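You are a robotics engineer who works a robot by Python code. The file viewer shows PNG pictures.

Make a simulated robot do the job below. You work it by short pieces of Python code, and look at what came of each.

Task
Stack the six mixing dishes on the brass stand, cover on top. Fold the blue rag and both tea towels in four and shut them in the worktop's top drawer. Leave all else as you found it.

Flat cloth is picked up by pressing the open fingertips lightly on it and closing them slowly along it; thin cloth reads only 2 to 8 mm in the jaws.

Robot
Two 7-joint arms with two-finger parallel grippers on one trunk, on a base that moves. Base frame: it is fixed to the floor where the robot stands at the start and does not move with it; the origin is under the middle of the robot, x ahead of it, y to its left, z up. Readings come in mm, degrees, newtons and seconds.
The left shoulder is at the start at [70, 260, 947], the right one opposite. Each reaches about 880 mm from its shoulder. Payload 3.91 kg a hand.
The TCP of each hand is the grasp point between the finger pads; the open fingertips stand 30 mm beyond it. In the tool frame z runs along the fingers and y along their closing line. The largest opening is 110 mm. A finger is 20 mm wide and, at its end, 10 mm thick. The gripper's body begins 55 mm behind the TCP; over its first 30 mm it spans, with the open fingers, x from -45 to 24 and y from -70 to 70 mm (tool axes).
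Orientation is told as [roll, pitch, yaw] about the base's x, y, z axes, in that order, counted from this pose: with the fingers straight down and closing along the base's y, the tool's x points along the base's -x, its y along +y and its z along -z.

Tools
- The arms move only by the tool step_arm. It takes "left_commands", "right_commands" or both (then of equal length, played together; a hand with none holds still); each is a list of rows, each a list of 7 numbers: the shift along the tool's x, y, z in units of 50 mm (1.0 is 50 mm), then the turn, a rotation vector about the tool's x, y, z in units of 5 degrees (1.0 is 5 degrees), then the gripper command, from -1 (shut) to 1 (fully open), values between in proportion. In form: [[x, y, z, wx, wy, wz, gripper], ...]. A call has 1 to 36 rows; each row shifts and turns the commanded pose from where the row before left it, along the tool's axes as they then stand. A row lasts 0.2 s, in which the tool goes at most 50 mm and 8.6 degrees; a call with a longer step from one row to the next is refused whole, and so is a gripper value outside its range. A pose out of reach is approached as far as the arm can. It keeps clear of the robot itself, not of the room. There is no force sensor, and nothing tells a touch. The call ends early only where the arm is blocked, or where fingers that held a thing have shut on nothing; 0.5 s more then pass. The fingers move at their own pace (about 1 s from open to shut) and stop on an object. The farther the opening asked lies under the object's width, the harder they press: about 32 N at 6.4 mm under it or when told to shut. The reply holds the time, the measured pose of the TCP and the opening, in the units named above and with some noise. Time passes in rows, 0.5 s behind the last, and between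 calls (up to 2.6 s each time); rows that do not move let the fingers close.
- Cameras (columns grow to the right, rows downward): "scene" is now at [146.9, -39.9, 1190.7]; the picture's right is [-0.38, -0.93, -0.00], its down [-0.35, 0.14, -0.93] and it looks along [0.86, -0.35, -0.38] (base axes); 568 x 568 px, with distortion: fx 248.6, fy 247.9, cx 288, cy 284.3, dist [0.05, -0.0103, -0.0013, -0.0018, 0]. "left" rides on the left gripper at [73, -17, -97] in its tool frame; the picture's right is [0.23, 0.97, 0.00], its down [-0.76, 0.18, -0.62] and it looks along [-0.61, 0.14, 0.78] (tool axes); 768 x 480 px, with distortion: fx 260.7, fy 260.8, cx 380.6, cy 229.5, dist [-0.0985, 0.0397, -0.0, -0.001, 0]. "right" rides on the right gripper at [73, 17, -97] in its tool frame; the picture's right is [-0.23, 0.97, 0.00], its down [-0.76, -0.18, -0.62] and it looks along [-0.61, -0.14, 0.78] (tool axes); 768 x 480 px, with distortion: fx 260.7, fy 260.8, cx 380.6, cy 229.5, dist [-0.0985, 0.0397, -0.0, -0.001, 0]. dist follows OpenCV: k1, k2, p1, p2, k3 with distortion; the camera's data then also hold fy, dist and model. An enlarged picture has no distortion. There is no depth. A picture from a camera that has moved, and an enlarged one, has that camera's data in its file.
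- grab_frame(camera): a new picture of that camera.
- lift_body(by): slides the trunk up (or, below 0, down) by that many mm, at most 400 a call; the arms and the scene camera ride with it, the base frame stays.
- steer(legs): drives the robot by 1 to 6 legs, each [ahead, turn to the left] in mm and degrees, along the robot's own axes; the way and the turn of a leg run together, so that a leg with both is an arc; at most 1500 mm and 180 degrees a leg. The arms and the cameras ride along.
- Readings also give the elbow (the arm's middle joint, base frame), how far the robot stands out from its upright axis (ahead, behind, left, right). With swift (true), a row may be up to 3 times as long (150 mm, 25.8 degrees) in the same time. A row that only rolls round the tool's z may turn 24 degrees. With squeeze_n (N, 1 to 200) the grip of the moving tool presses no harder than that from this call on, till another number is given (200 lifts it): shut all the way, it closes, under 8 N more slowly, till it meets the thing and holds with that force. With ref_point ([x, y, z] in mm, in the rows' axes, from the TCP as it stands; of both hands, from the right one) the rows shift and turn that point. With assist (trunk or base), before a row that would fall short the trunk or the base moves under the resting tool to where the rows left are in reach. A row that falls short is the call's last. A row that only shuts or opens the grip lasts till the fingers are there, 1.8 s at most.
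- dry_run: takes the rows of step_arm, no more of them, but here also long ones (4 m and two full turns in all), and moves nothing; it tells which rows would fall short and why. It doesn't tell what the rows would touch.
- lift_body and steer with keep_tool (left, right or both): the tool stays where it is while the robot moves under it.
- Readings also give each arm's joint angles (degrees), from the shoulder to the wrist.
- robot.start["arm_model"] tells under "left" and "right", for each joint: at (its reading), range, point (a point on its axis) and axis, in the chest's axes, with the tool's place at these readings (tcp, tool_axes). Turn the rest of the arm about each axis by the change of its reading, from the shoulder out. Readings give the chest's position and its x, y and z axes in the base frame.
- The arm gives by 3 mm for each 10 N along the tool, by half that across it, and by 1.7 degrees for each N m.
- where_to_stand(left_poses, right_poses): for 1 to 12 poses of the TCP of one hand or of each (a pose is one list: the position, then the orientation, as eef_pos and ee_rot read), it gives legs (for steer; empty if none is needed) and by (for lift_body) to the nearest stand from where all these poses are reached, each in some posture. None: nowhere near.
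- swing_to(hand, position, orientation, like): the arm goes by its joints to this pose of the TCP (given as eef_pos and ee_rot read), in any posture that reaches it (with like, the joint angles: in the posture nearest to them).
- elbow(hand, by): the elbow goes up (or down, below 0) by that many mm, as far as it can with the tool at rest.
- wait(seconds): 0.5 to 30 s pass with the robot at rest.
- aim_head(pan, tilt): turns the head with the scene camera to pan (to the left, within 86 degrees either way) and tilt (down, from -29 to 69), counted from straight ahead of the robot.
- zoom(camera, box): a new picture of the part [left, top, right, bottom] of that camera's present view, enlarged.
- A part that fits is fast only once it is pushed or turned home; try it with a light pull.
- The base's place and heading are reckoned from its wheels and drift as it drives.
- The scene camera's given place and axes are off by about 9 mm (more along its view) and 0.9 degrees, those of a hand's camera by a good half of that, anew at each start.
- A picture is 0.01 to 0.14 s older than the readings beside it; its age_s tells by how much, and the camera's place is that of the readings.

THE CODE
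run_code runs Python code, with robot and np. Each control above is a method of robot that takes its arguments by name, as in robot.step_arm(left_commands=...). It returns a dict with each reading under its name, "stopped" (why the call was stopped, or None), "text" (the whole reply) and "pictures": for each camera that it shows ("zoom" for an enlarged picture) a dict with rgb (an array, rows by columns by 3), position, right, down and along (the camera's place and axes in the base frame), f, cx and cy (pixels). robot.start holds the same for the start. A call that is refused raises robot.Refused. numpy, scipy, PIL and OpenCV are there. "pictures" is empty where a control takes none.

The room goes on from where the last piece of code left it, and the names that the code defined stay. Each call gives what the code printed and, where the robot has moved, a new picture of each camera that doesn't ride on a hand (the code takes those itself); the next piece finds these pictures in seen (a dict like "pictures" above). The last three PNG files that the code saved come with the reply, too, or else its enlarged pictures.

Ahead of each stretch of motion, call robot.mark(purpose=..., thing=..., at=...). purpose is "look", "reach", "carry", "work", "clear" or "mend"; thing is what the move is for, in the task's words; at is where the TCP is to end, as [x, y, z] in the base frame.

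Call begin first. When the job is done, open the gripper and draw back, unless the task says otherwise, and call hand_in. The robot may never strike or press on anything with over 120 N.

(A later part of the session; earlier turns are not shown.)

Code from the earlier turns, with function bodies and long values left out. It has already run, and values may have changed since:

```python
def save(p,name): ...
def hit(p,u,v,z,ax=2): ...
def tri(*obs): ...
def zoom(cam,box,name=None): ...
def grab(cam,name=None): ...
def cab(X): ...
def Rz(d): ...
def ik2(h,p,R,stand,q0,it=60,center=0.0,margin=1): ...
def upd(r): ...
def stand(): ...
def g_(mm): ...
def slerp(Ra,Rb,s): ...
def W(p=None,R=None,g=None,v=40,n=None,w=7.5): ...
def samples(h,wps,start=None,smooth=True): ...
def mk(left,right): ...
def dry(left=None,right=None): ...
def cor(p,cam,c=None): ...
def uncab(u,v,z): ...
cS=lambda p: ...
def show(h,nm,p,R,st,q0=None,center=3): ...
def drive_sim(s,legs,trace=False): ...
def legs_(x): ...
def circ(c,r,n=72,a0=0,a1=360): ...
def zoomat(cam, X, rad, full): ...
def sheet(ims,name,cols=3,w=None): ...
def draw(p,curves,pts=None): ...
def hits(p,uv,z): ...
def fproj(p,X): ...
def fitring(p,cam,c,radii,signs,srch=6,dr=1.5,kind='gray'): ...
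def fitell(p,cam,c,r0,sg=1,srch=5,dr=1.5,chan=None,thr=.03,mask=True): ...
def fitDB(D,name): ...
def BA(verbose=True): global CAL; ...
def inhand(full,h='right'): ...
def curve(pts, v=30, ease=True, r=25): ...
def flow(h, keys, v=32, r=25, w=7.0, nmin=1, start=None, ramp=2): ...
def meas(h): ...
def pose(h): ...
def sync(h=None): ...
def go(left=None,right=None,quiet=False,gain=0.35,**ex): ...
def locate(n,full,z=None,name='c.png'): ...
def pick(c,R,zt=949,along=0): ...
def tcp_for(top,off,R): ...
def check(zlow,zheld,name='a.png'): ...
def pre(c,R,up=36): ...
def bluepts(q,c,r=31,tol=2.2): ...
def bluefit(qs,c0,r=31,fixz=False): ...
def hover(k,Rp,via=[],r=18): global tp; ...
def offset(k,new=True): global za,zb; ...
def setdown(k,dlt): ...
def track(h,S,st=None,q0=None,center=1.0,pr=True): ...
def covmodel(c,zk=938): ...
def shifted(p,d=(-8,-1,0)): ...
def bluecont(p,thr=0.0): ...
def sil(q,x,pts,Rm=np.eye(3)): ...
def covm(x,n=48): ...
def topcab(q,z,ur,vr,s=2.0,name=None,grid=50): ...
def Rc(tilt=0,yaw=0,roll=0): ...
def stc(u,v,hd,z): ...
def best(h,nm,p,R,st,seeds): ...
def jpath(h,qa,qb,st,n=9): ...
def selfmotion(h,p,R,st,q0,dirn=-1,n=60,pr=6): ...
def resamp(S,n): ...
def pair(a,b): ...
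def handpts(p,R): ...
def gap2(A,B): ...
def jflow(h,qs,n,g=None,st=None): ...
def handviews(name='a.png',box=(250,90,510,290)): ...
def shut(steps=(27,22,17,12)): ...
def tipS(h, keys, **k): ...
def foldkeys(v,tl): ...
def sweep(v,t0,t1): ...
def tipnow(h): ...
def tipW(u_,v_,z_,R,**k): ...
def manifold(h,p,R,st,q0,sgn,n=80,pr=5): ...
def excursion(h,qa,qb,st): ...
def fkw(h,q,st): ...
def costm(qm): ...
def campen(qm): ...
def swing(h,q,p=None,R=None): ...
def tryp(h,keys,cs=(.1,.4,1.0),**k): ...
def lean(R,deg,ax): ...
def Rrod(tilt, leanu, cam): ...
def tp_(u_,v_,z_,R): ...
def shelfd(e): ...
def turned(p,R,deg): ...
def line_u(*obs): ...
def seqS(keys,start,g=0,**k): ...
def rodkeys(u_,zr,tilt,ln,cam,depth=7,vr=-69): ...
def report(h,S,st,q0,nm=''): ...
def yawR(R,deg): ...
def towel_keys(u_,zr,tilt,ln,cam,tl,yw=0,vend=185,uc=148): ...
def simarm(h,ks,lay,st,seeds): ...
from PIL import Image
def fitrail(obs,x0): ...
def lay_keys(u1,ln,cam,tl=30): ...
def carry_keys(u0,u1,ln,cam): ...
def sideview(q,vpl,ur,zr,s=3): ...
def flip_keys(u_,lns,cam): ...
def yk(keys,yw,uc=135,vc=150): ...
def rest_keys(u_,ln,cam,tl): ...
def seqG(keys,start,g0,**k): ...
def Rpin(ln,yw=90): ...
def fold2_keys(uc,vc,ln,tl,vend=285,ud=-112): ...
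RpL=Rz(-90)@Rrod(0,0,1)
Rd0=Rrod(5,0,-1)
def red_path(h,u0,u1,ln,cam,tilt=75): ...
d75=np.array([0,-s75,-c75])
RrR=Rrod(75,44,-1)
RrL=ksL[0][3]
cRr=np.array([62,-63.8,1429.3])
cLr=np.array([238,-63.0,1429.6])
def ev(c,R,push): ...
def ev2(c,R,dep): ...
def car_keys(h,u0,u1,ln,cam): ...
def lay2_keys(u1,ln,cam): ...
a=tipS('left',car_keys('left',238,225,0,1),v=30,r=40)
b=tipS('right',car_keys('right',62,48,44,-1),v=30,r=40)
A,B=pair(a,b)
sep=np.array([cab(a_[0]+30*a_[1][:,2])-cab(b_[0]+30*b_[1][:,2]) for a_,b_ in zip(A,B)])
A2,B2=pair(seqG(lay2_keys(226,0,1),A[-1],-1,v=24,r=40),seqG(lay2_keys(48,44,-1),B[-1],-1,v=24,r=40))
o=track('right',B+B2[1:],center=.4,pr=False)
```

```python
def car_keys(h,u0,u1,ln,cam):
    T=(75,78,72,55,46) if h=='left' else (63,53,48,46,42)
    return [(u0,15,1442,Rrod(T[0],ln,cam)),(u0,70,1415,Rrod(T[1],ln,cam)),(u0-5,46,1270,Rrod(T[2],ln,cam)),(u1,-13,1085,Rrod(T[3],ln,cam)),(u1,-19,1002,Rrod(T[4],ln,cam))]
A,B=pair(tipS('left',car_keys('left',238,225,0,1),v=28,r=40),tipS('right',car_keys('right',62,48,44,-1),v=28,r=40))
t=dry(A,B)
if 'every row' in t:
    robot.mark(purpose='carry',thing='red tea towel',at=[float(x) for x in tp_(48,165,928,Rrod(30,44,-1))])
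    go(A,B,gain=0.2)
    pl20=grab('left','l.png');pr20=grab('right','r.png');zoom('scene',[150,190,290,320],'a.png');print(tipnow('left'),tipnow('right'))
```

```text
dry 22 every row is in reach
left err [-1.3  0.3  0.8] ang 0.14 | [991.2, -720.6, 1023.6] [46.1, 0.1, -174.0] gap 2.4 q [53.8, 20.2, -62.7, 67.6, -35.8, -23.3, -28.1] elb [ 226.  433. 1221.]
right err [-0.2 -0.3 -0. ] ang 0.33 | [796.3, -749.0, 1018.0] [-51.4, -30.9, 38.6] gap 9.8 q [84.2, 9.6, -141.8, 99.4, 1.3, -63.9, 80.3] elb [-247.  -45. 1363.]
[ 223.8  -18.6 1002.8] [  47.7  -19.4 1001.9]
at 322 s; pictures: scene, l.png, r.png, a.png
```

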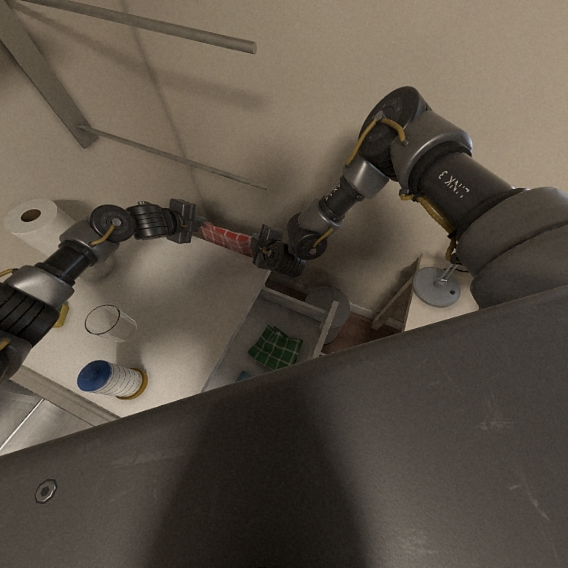

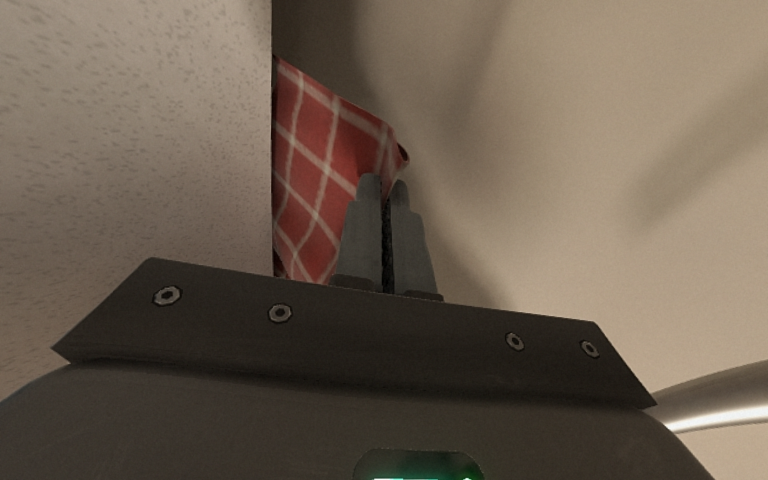

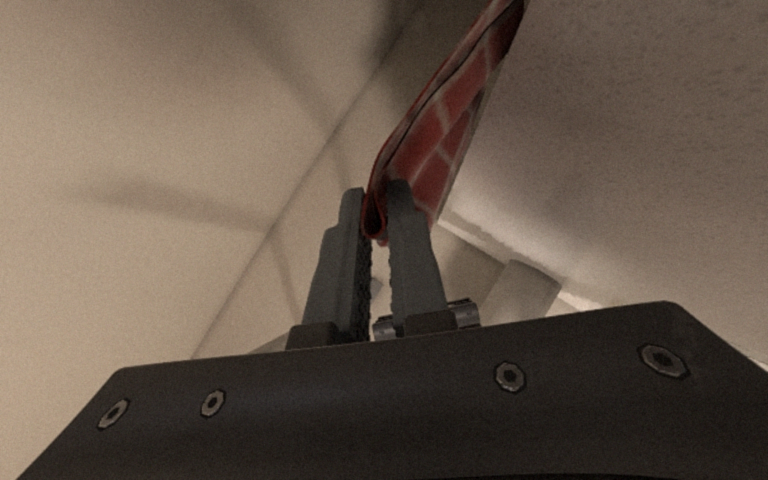

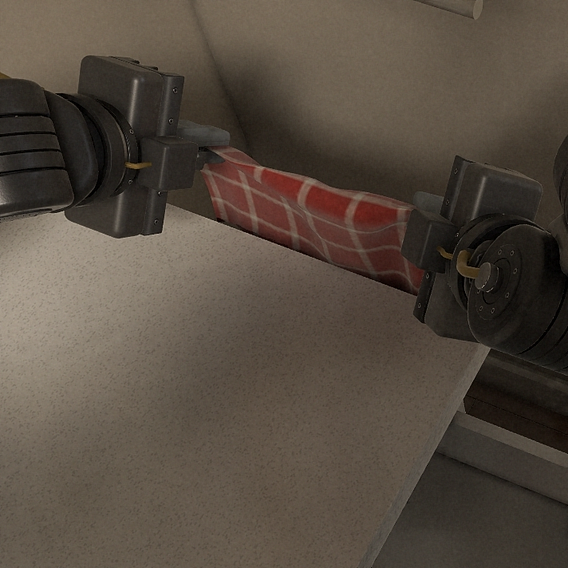

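```python
A2,B2=pair(tipS('left',lay2_keys(226,0,1),v=22,r=40),tipS('right',lay2_keys(48,44,-1),v=22,r=40))
o=track('left',A2,center=.4,pr=False);stack=min(np.hypot(max(0,np.hypot(x[2]-165,x[3]-472)-60),max(0,x[4]-1070)) for x in o);print('stack',stack,o[-1,2:].round())
e_,q_,P=ik2('left',A2[-1][0],A2[-1][1],stand(),o[-1,5:]);w_=cab(P[5]);el=cab(P[3])
print('forearm-glass',min(np.hypot(max(0,np.hypot(*(x[:2]-[281,360]))-39),max(0,x[2]-996)) for x in np.linspace(w_,el,12)))
o=track('right',B2,center=.4,pr=False);print(o[:,0].max(),o[:,1].min(),o[-1,2:].round())
t=dry(A2,B2)
if 'every row' in t and stack>105:
    go(A2,B2,gain=0.2)
    za=zoom('left',[340,70,580,220],'a.png');zb=zoom('right',[140,50,440,240],'c.png');zs=zoom('scene',[150,225,280,355])
    topcab(cS(zs),915,(-10,290),(0,240),2.6,'b.png',25);print(tipnow('left'),tipnow('right'))
```

```text
stack 148.37714399402006 [ 264.  549. 1211.   46.   37.  -65.   89.  -48.  -30.  -16.]
forearm-glass 137.04404346791054
6.644691067090725e-05 8.158798693282648 [-243.   20. 1227.   62.    4. -130.   98.   16.  -73.   61.]
dry 12 every row is in reach
left err [-1.   0.4  0.3] ang 0.2 | [973.9, -544.0, 954.3] [30.0, -0.2, -174.0] gap 2.4 q [44.4, 36.9, -63.1, 89.1, -49.2, -30.6, -17.0] elb [ 260.  550. 1206.]
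right err [ 0.1  0.4 -0.4] ang 0.14 | [777.7, -568.9, 946.3] [-38.8, -36.9, 31.7] gap 9.8 q [63.9, 2.0, -131.8, 98.5, 9.2, -73.9, 69.8] elb [-231.   21. 1239.]
[224.9 165.5 928.3] [ 48.1 165.4 927.6]
at 325 s; pictures: scene, a.png, c.png, b.png
```

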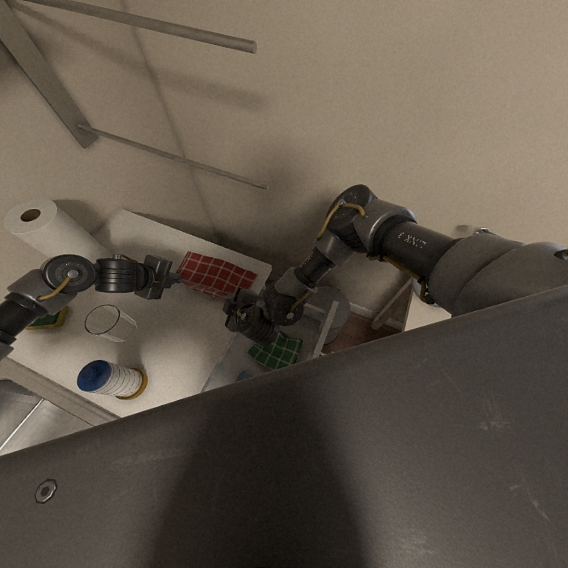

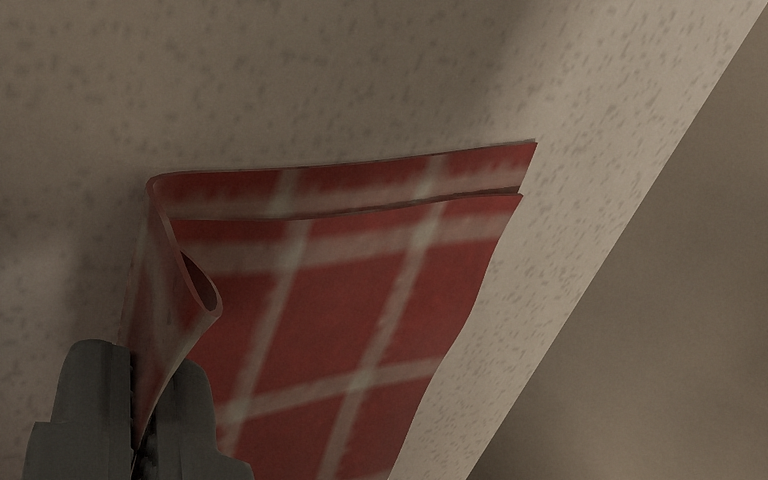

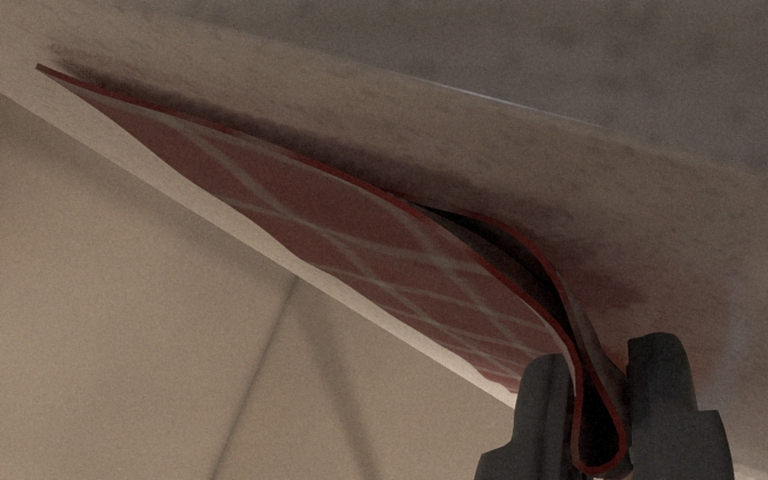

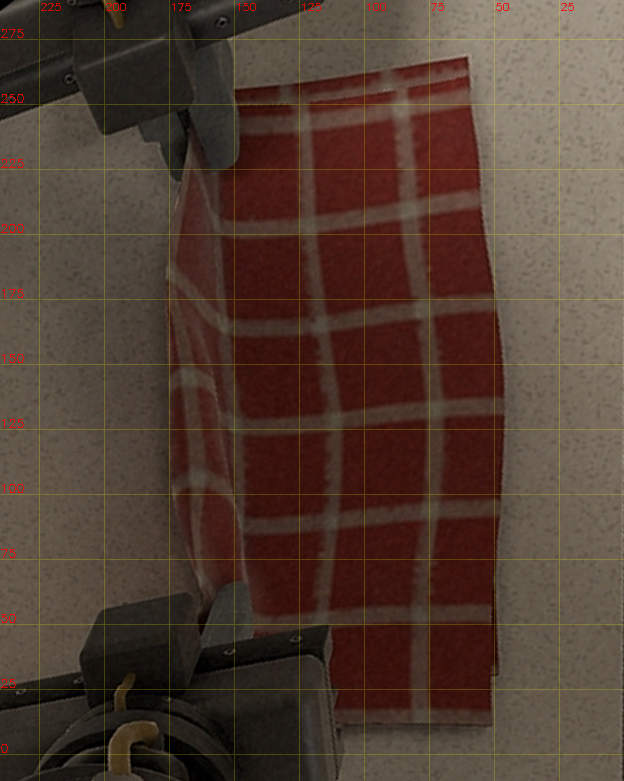

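```python
RL_=pose('left')[1];RR_=pose('right')[1]
SL=samples('left',[tipW(226,165,930,RL_,g=g_(20),n=2)]);SR=samples('right',[tipW(48,165,932,RR_,g=g_(24),n=2)])
Rview=Rz(45)@Rrod(0,36,-1)
a=seqG([(224,196,936,Rrod(26,0,1)),(205,205,985,slerp(Rrod(20,0,1),RpL,.15)),(150,195,975,slerp(Rrod(20,0,1),RpL,.9),g_(76)),(137,188,945,RpL)],SL[-1],g_(20),v=22,r=15,ramp=1)
b=seqG([(48,196,938,Rrod(27,44,-1)),(30,200,985,Rrod(20,42,-1)),(-90,100,960,slerp(Rrod(0,40,-1),Rview,.6),-1),(-118,45,880,Rview)],SR[-1],g_(24),v=30,r=20,ramp=1)
a,b=pair(a,b);A=SL+a[1:];B=SR+b[1:];print(len(A),'gap',gap2(A,B))
gl=min(min(np.hypot(max(0,np.hypot(*(cab(X)[:2]-[281,360]))-39),max(0,X[2]-996))-r for X,r in zip(*handpts(a_,b_))) for a_,b_,g in A);print('glass',gl)
rest=seqG([(137,188,911,RpL),(137,118,911,RpL),(130,120,1025,RpL),(10,130,1032,slerp(RpL,Rd0,.55)),(-108,138,1025,slerp(RpL,Rd0,.97)),(-116,100,895,Rrod(20,0,-1)),(-116,70,870,Rrod(30,0,-1)),(-120,150,790,Rrod(30,0,-1))],A[-1],-1,v=40)
o=track('left',A+rest[1:],center=.4,pr=False)
for (p_,R,g),x in list(zip(A+rest[1:],o))[::3]: print('L',np.round(cab(p_+30*R[:,2])),'e',x[0].round(),'elb',x[2:5].round(),x[5:].round())
o=track('right',B,center=.4,pr=False)
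for (p_,R,g),x in list(zip(B,o))[::3]+[(B[-1],o[-1])]: print('R',np.round(cab(p_+30*R[:,2])),'e',x[0].round(),'elb',x[2:5].round(),x[5:].round())
dry(A,B)
```

```text
19 gap 147.51074492018233
glass 33.74293543489956
L [226. 165. 928.] e 0.0 elb [ 261.  550. 1206.] [ 45.  37. -63.  89. -49. -31. -17.]
L [225. 176. 932.] e 0.0 elb [ 265.  553. 1212.] [ 45.  38. -64.  91. -52. -31. -14.]
L [205. 204. 979.] e 0.0 elb [ 286.  519. 1259.] [ 57.  37. -70.  97. -72. -28.  -5.]
L [187. 202. 982.] e 0.0 elb [ 290.  486. 1290.] [ 65.  34. -81.  96. -72. -21. -18.]
L [171. 199. 979.] e 0.0 elb [ 285.  449. 1316.] [ 72.  30. -92.  94. -71. -16. -33.]
L [156. 196. 975.] e 0.0 elb [ 271.  410. 1339.] [  77.   24. -101.   92.  -70.  -11.  -47.]
L [137. 188. 945.] e 0.0 elb [ 244.  372. 1337.] [  78.   17. -109.   86.  -67.  -10.  -60.]
L [137. 135. 912.] e 0.0 elb [ 200.  331. 1318.] [  76.    7. -112.   67.  -63.   -4.  -68.]
L [ 122.  121. 1021.] e 0.0 elb [ 211.  323. 1395.] [  87.    8. -109.   79.  -71.    1.  -58.]
L [  72.  125. 1028.] e 0.0 elb [ 194.  306. 1416.] [  91.    4. -113.   88.  -67.    0.  -65.]
L [  25.  129. 1031.] e 0.0 elb [ 170.  288. 1429.] [  93.   -1. -116.   93.  -64.   -1.  -77.]
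L [ -31.  133. 1030.] e 0.0 elb [ 136.  268. 1434.] [  94.   -7. -117.   97.  -62.   -3.  -88.]
L [ -92.  137. 1025.] e 0.0 elb [  94.  248. 1430.] [  93.  -14. -117.   98.  -61.   -5. -101.]
L [-114.  110.  930.] e 0.0 elb [  81.  255. 1334.] [  78.  -15. -122.   89.  -54.  -25. -117.]
L [-117.   94.  846.] e 0.0 elb [  86.  294. 1243.] [  64.  -10. -128.   81.  -30.  -43. -139.]
L [-120.  150.  790.] e 0.0 elb [  91.  333. 1193.] [  55.   -6. -133.   81.  -18.  -49. -149.]
R [ 48. 165. 928.] e 0.0 elb [-231.   20. 1239.] [  64.    2. -132.   99.   10.  -74.   69.]
R [ 48. 176. 934.] e 0.0 elb [-235.   21. 1233.] [  63.    3. -130.  100.   10.  -75.   67.]
R [ 27. 196. 980.] e 0.0 elb [-302.    8. 1192.] [  53.   13. -107.  112.   -3.  -77.   60.]
R [-24. 155. 974.] e 0.0 elb [-410.  -13. 1175.] [ 44.  28. -84. 117. -33. -56.  62.]
R [-74. 113. 962.] e 0.0 elb [-463.  -47. 1217.] [ 48.  39. -82. 113. -40. -29.  60.]
R [-104.   73.  921.] e 0.0 elb [-471.  -54. 1229.] [ 50.  41. -84.  99. -42.  -8.  45.]
R [-118.   45.  880.] e 0.0 elb [-449.  -54. 1228.] [ 52.  38. -88.  85. -44.   4.  30.]
R [-118.   45.  880.] e 0.0 elb [-449.  -54. 1228.] [ 52.  38. -88.  85. -44.   4.  30.]
dry 18 every row is in reach
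at 325 s; pictures: scene
```

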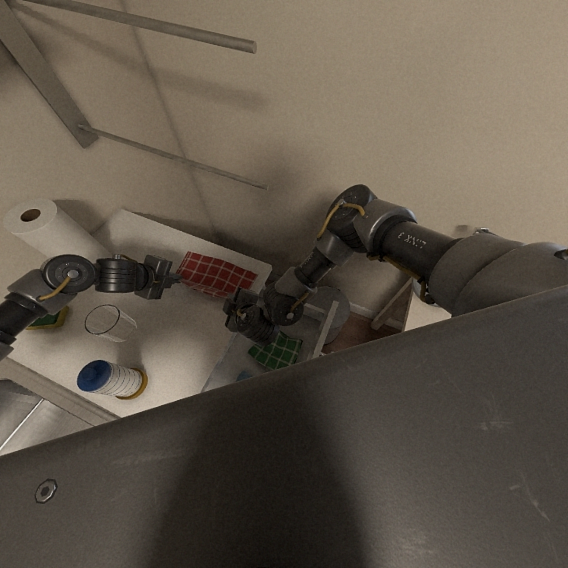

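```python
B=[(p_,R,g if g>-0.9 or i<1 else g_(24)) for i,(p_,R,g) in enumerate(B)]
robot.mark(purpose='clear',thing='red tea towel',at=[float(x) for x in A[-1][0]])
go(A,B,gain=0.3)
pl21=grab('left','l.png');pr21=grab('right','r.png');zs=zoom('scene',[150,225,280,355])
topcab(cS(zs),915,(-10,290),(0,240),2.6,'b.png',25);print(tipnow('left'),tipnow('right'))
```

```text
left err [-0.8  0.9  0.2] ang 0.17 | [884.8, -544.8, 975.2] [0.1, 0.1, 95.9] gap 76.3 q [75.4, 17.5, -104.4, 86.0, -70.1, -12.5, -61.4] elb [ 245.  378. 1324.]
right err [-0.  -0.3  0.3] ang 0.1 | [635.8, -728.6, 904.6] [0.0, -36.1, 51.0] gap 23.7 q [56.7, 37.6, -97.5, 85.4, -37.7, 6.2, 34.0] elb [-441.  -64. 1247.]
[136.2 188.9 945.2] [-118.    44.7  880.4]
at 329 s; pictures: scene, l.png, r.png, b.png
```

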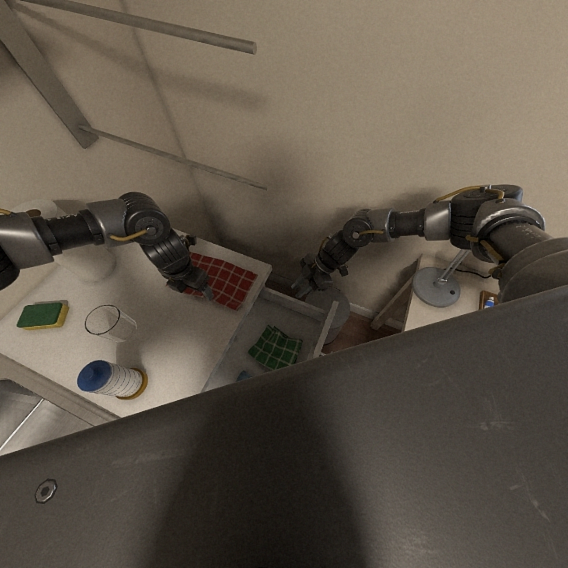

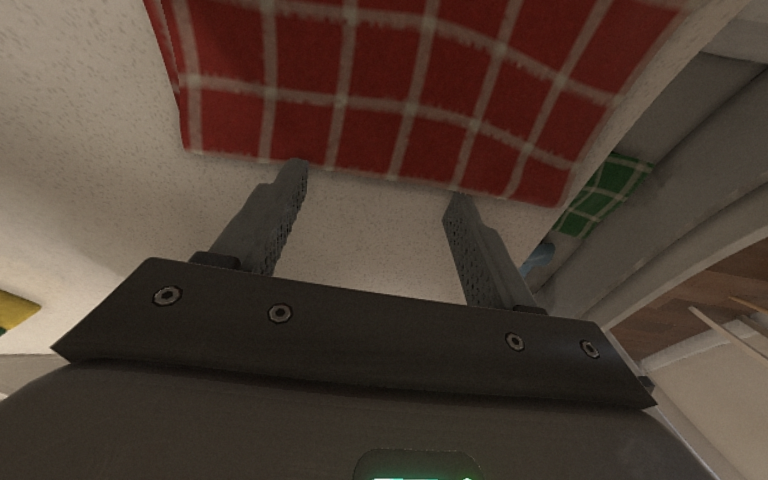

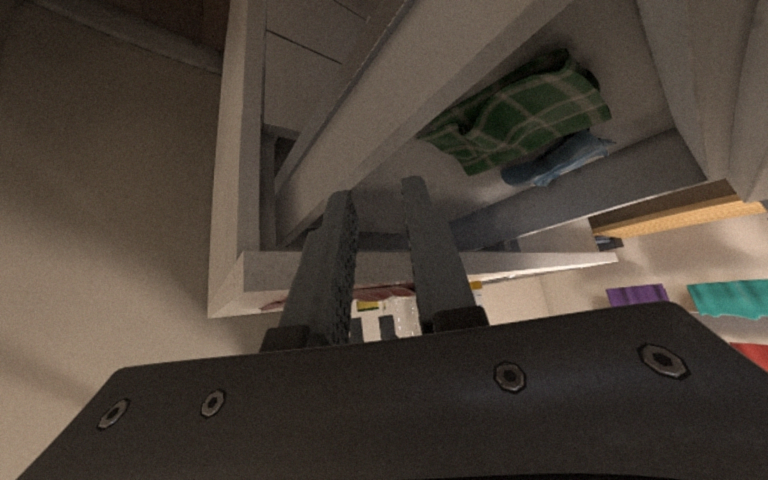

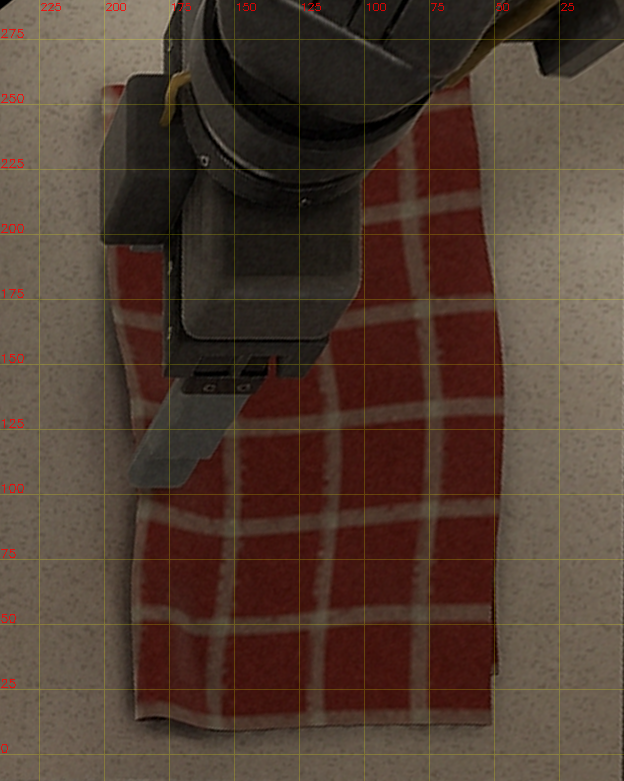

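```python
zg=zoom('right',[405,40,635,190],'a.png')
im=np.array(zg['rgb']).astype(float);im=np.clip((im/255)**0.6*1.25*255,0,255).astype(np.uint8);Image.fromarray(im).save('a.png')
zg2=zoom('right',[500,40,620,115]);im=np.array(zg2['rgb']).astype(float);Image.fromarray(np.clip((im/255)**0.55*1.35*255,0,255).astype(np.uint8)).save('b.png')
zg3=zoom('right',[410,75,530,150]);im=np.array(zg3['rgb']).astype(float);Image.fromarray(np.clip((im/255)**0.55*1.35*255,0,255).astype(np.uint8)).save('c.png')
```

```text
at 329 s; pictures: a.png, b.png, c.png
```

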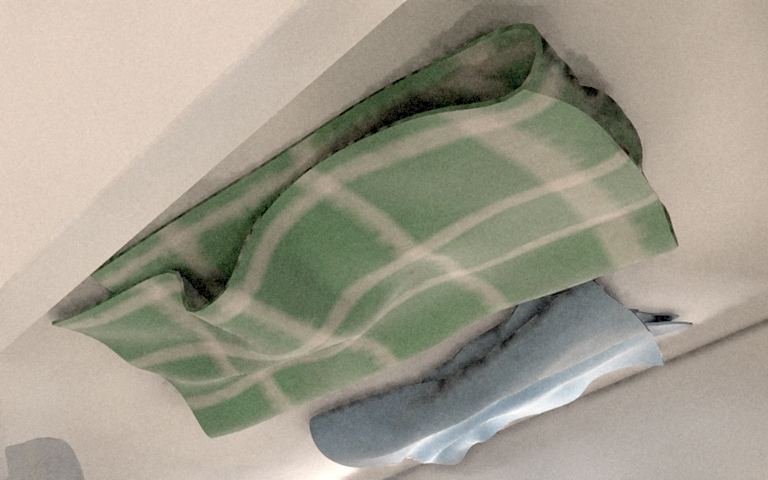

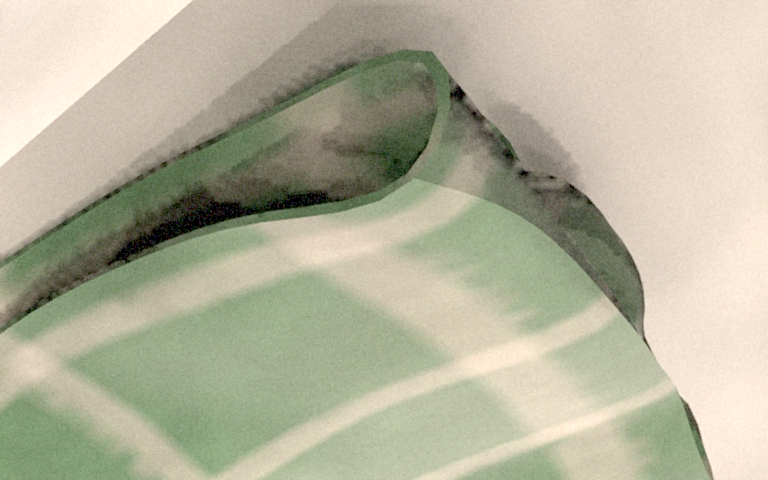

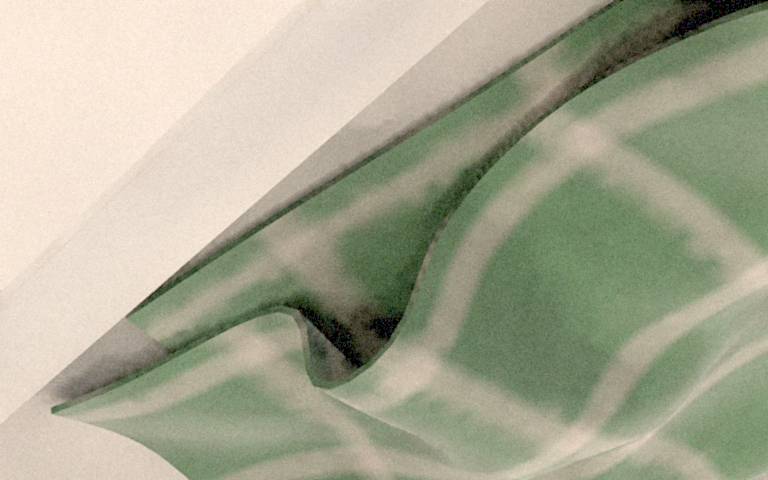

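```python
c2=cor(zg2,'right');c1=cor(zg,'right');c3=cor(zg3,'right')
for nm,q,a,b in (('top half corner low',c2,432,52),('lower end?',c2,520,170),('lower end b',c2,565,178),('lower bulge',c2,640,275),('lower c',c2,645,335),('fold low',c2,690,405),('hem corner 2nd',c3,127,317),('hem corner top',c3,52,410)):
    print(nm,[np.round(cab(hit(q,a,b,z))) for z in (769,778)])
zs2=zoom('scene',[240,315,310,380]);im=np.array(zs2['rgb']).astype(float);Image.fromarray(np.clip((im/255)**0.6*1.3*255,0,255).astype(np.uint8)).save('a.png')
zg4=zoom('right',[420,110,520,185]);im=np.array(zg4['rgb']).astype(float);Image.fromarray(np.clip((im/255)**0.55*1.35*255,0,255).astype(np.uint8)).save('b.png')
```

```text
top half corner low [array([-191.,  183.,  769.]), array([-192.,  171.,  778.])]
lower end? [array([-191.,  215.,  769.]), array([-192.,  202.,  778.])]
lower end b [array([-194.,  223.,  769.]), array([-195.,  209.,  778.])]
lower bulge [array([-194.,  257.,  769.]), array([-195.,  241.,  778.])]
lower c [array([-190.,  274.,  769.]), array([-192.,  257.,  778.])]
fold low [array([-190.,  304.,  769.]), array([-191.,  285.,  778.])]
hem corner 2nd [array([-80., 148., 769.]), array([-88., 138., 778.])]
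hem corner top [array([-56., 153., 769.]), array([-65., 143., 778.])]
at 329 s; pictures: a.png, b.png
```

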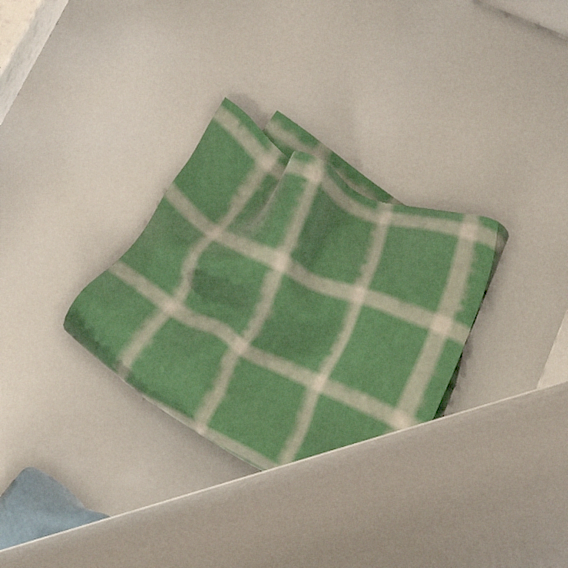

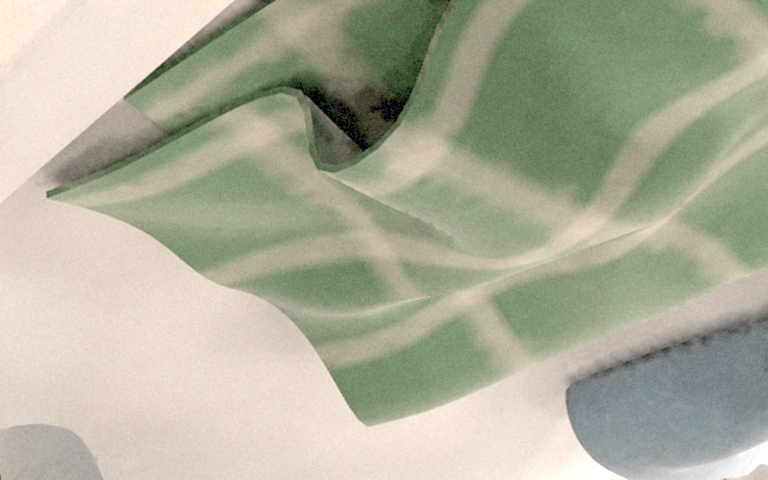

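```python
def relay_keys(ln,tl):
    return [(-108,268,772,Rrod(3,ln,-1)),(-108,255,830,Rrod(5,ln,-1)),(-110,160,945,Rrod(12,ln,-1)),(-112,15,948,Rrod(28,ln,-1)),(-112,8,888,Rrod(32,ln,-1)),(-113,90,860,Rrod(32,ln,-1)),(-114,165,815,Rrod(tl+4,ln,-1)),(-116,215,792,Rrod(tl,ln,-1)),(-118,267,786,Rrod(tl,ln,-1)),(-118,300,803,Rrod(tl-4,ln,-1)),(-125,300,900,Rrod(10,ln+10,-1))]
for ln,tl in ((10,22),(15,25),(18,28)):
    S=tipS('right',[(-112,170,880,Rrod(2,ln+8,-1),g_(46)),(-108,266,835,Rrod(3,ln,-1)),(-108,268,810,Rrod(3,ln,-1))],v=34,r=30)
    S2=seqG(relay_keys(ln,tl),S[-1],-1,v=45,r=15)
    o=track('right',S+S2[1:],center=.4,pr=False);print(ln,tl,'e%.0f m%.0f dq%.0f'%(o[:,0].max(),o[:,1].min(),np.abs(np.diff(o[:,5:],axis=0)).max()),o[len(S),2:].round(),o[-6,2:].round(),len(S)+len(S2))
    al=S+S2[1:];dry(None,al[:37])
```

```text
10 22 e12 m1 dq16 [-296.   76. 1137.   42.    5. -104.   91.  -58.  -55.  112.] [-206.  115. 1178.   51.  -10. -129.   84.  -71.  -57.  145.] 36
dry 34 right hand would fall short: row 33, 34 (row 33: joint 5, 7 at its end (1 is at the shoulder); short by 27.0 mm and 3.0 degrees; another posture of the arm reaches the last pose; with assist the robot looks for a place from which the rows are in reach)
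15 25 e0 m5 dq25 [-339.   72. 1120.   37.   11. -101.   94.  -46.  -61.   97.] [-228.  115. 1158.   47.   -7. -126.   85.  -71.  -68.  142.] 36
dry 34 every row is in reach
18 28 e0 m5 dq31 [-362.   70. 1115.   35.   14. -101.   96.  -35.  -62.   87.] [-272.  119. 1125.   40.   -2. -117.   85.  -65.  -81.  125.] 36
dry 34 every row is in reach
at 329 s; pictures: scene
```

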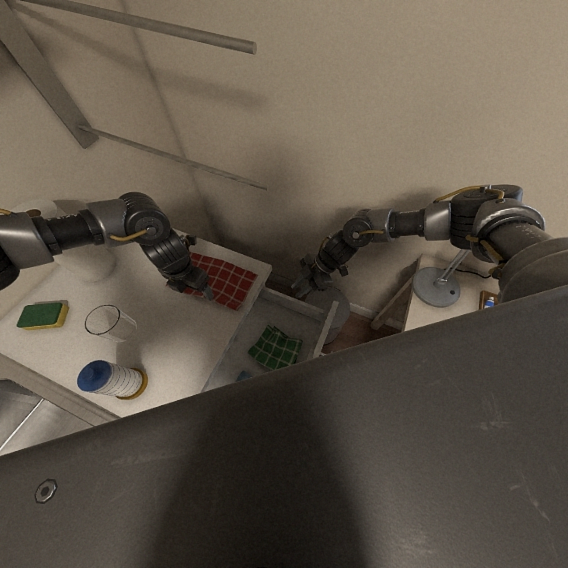

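```python
def relay_keys(ln,tl):
    return [(-100,268,772,Rrod(3,ln,-1)),(-100,255,830,Rrod(5,ln,-1)),(-100,160,945,Rrod(12,ln,-1)),(-100,15,948,Rrod(28,ln,-1)),(-100,8,888,Rrod(32,ln,-1)),(-100,90,860,Rrod(32,ln,-1)),(-100,165,815,Rrod(tl+5,ln,-1)),(-100,215,792,Rrod(tl+2,ln,-1)),(-100,267,786,Rrod(tl,ln,-1)),(-100,298,802,Rrod(tl-8,ln,-1)),(-125,290,900,Rrod(0,ln+14,-1))]
RgG=Rrod(3,11,-1)
S=tipS('right',[(-108,170,890,Rrod(2,20,-1),g_(46)),(-100,266,840,RgG),(-100,268,812,RgG)],v=34,r=30)
S2=seqG(relay_keys(11,22),S[-1],-1,v=45,r=15)
def camgap(S): # camera body to the top edge of the drawer's front
    m=1e9
    for p_,R,g in S:
        c=cab(p_+R@np.array([73+11,17,-97-14]));m=min(m,np.hypot(max(0,c[0]+238,-256-c[0]),max(0,c[2]-872)))
    return m
print('camera',camgap(S+S2))
t=dry(None,(S+S2[1:])[:37])
if 'every row' in t:
    robot.mark(purpose='mend',thing='green tea towel',at=[float(x) for x in tp_(-100,268,770,RgG)])
    go(None,S,gain=0.3)
    pr22=grab('right','r.png');q=cor(pr22,'right');topcab(q,778,(-230,-10),(120,400),3,'a.png',25);print(tipnow('right'))
```

```text
camera 37.218435599738974
dry 35 every row is in reach
right err [-0.5 -0.3 -0.6] ang 0.12 | [635.2, -490.3, 840.8] [-3.1, -11.1, 6.6] gap 45.8 q [41.7, 5.5, -101.0, 92.9, -62.6, -57.0, 114.3] elb [-296.   75. 1137.]
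[-100.5  267.7  811.4]
at 332 s; pictures: scene, r.png, a.png
```

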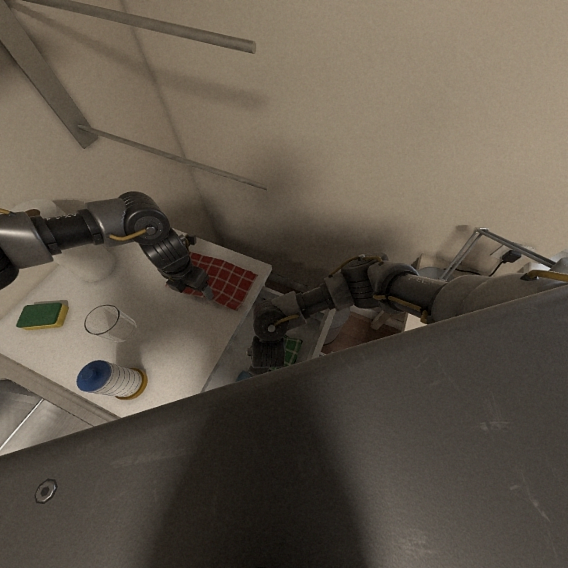

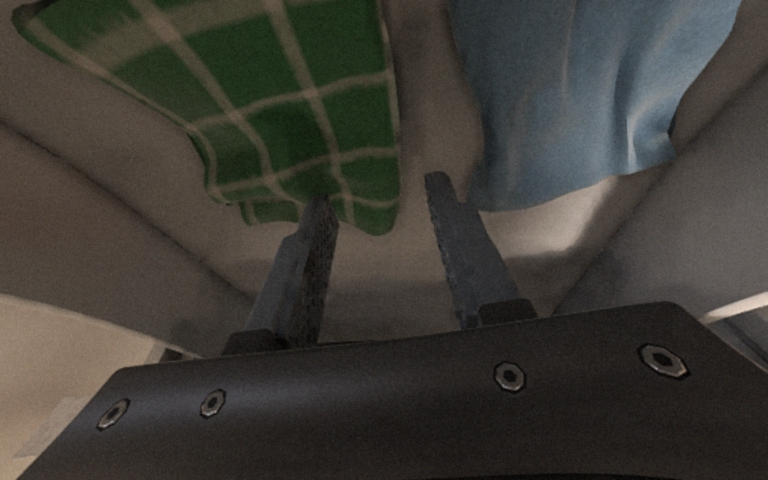

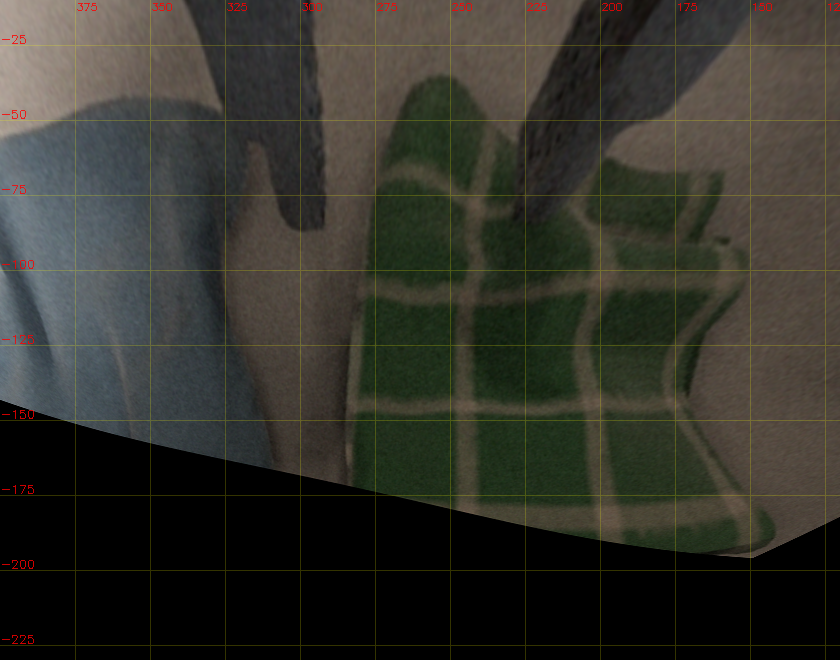

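```python
go(None,[tipW(-101,266,780,RgG,n=3),tipW(-101,266,769.5,RgG,n=2)],gain=0)
tz=tipnow('right')[2];print(tz)
ws=shut((36,26,17))
if tz<770.6: ws=[tipW(-101,266,767.3,RgG,n=1)]+ws
go(None,ws,gain=0);print(tipnow('right'))
pr23=grab('right','r.png')
```

```text
right err [ 0.3 -0.3  1.6] ang 0.27 | [635.2, -492.4, 800.5] [-3.3, -11.1, 6.7] gap 45.8 q [40.5, 5.6, -105.8, 85.9, -48.4, -54.2, 103.0] elb [-302.   80. 1130.]
771.1100349759989
right err [0.5 0.9 2.5] ang 0.24 | [635.4, -491.2, 801.4] [-3.1, -11.1, 6.8] gap 3.3 q [40.8, 5.4, -106.3, 86.0, -48.5, -53.9, 103.6] elb [-300.   80. 1132.]
[-100.3  266.8  772. ]
at 336 s; pictures: scene, r.png
```

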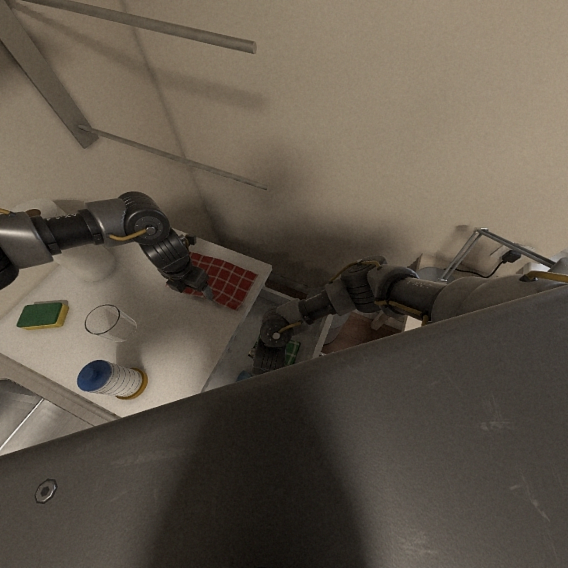

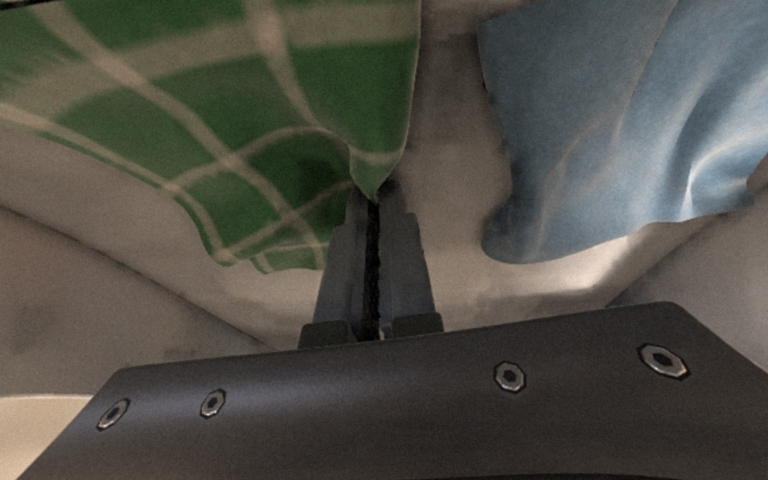

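```python
S=tipS('right',[(-100,255,825,Rrod(5,11,-1)),(-100,185,925,Rrod(10,11,-1)),(-100,110,955,Rrod(18,11,-1))],v=24,r=30)
t=dry(None,S)
if 'every row' in t:
    robot.mark(purpose='mend',thing='green tea towel',at=[float(x) for x in tp_(-100,267,786,Rrod(22,11,-1))])
    go(None,S,gain=0.2)
    pr24=grab('right','r.png');zs=zoom('scene',[235,265,335,365]);im=np.array(zs['rgb']).astype(float);Image.fromarray(np.clip((im/255)**0.6*1.3*255,0,255).astype(np.uint8)).save('a.png');pl24=grab('left');zl=zoom('left',[540,60,740,260],'b.png')
```

```text
dry 13 every row is in reach
right err [ 0.1 -0.5  0.1] ang 0.06 | [651.5, -640.1, 983.1] [-18.3, -10.5, 9.4] gap 3.1 q [80.8, 1.2, -124.6, 114.4, -73.6, -40.4, 154.5] elb [-200.   -5. 1346.]
at 341 s; pictures: scene, r.png, a.png, b.png
```

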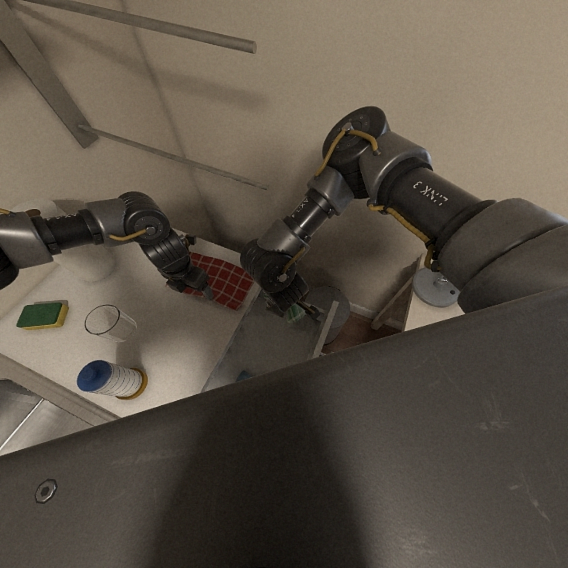

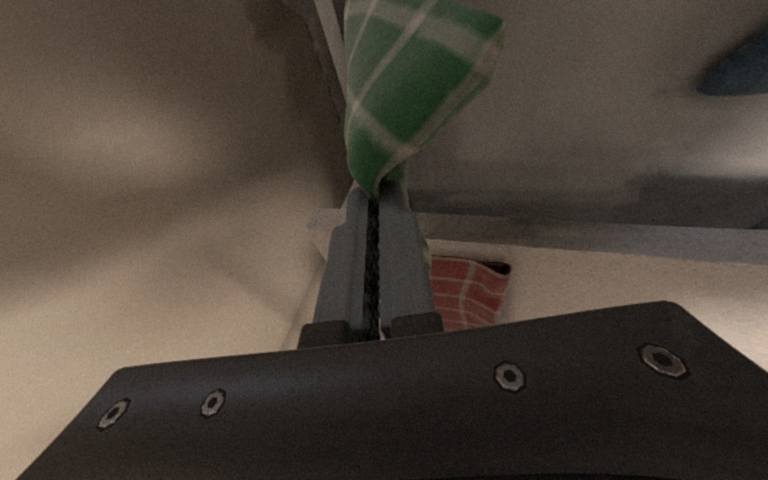

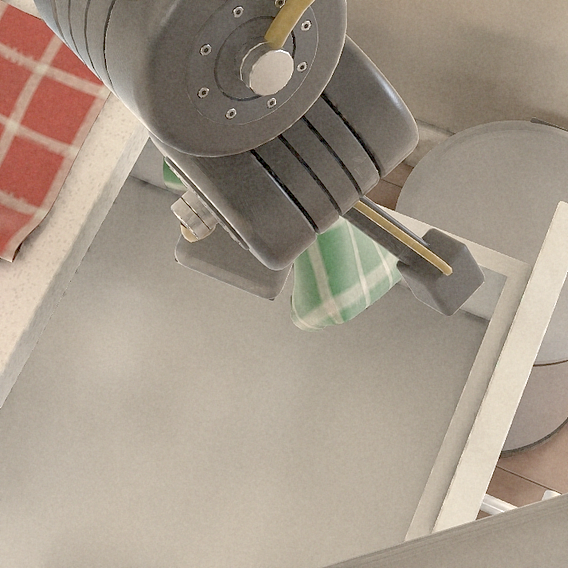

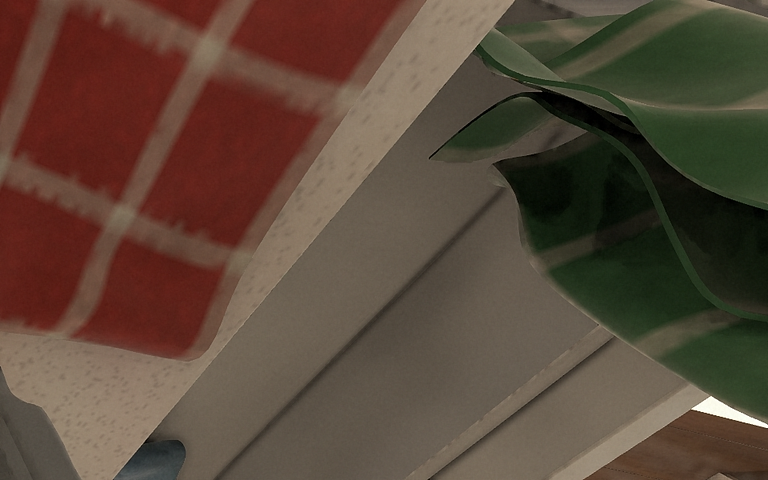

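```python
save(pl24,'l.png');zl=zoom('left',[600,20,768,250]);im=np.array(zl['rgb']).astype(float);Image.fromarray(np.clip((im/255)**0.6*1.3*255,0,255).astype(np.uint8)).save('a.png')
q=cor(pr24,'right');c=cS(zs)
X,e=tri((q,502,22),(c,297,327));print('closed fold corner',cab(X),e,tipnow('right'))
```

```text
closed fold corner [-144.5  160.1  900.8] [8.3, 8.3] [-99.9 109.5 955.1]
at 341 s; pictures: l.png, a.png
```

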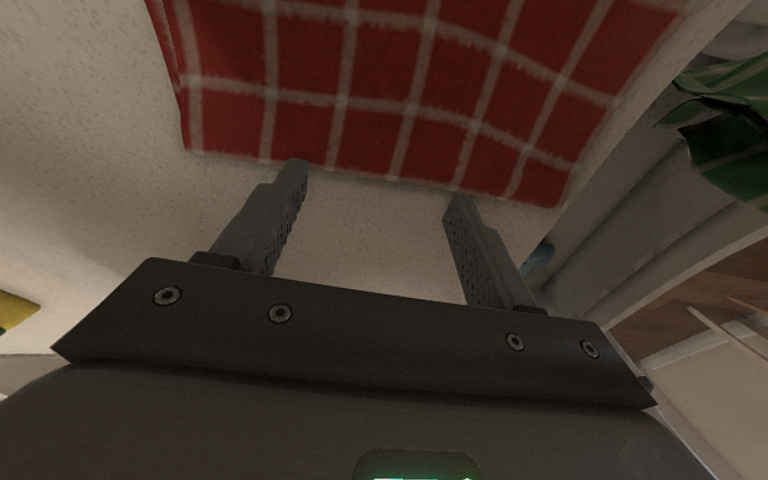

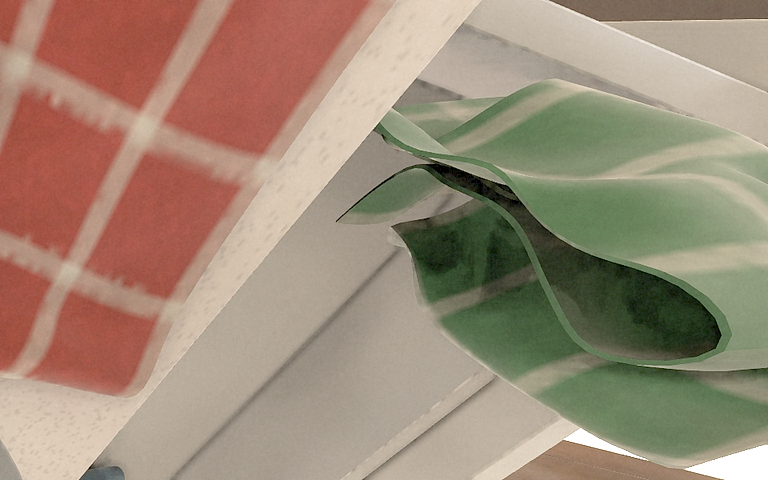

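```python
R_=lambda t:Rrod(t,11,-1)
S=tipS('right',[(-100,0,952,R_(28)),(-100,-16,852,R_(32))],v=28,r=35)
S2=seqG([(-100,64,849,R_(32)),(-100,98,815,R_(31)),(-100,138,790,R_(28)),(-100,205,786,R_(25))],S[-1],-1,v=18,r=15)
S3=seqG([(-100,267,785,R_(22))],S2[-1],-1,v=18)
print('camera',camgap(S+S2+S3));t=dry(None,(S+S2[1:]+S3[1:])[:37]);print(len(S),len(S2),len(S3))
if 'every row' in t:
    go(None,S+S2[1:],gain=0.2)
    pr25=grab('right','r.png');zs=zoom('scene',[235,275,335,375]);im=np.array(zs['rgb']).astype(float);Image.fromarray(np.clip((im/255)**0.6*1.3*255,0,255).astype(np.uint8)).save('a.png')
```

```text
camera 33.68363007886992
dry 32 every row is in reach
11 17 7
STOPPED stopped in row 18 (right hand): the arm was blocked; the commanded pose is now the measured one
right err [  19.1 -157.1   63.4] ang 12.37 | [660.2, -698.9, 876.1] [-37.9, -8.9, 12.5] gap 3.1 q [58.6, 3.5, -119.1, 85.7, -77.4, -65.7, 133.7] elb [-245.   29. 1215.]
clock: 345.1
left_eef_pos: [884.2, -547.8, 975.5]
left_ee_rot: [0.1, 0.0, 95.9]
left_finger_gap: 76.3
left_joint angles: [75.4, 17.5, -104.3, 86.0, -70.1, -12.5, -61.4]
left_elbow: [973.0, -345.0, 1324.0]
right_eef_pos: [660.2, -698.9, 876.1]
right_ee_rot: [-37.9, -8.9, 12.5]
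right_finger_gap: 3.1
r
at 346 s; pictures: scene, r.png, a.png
```

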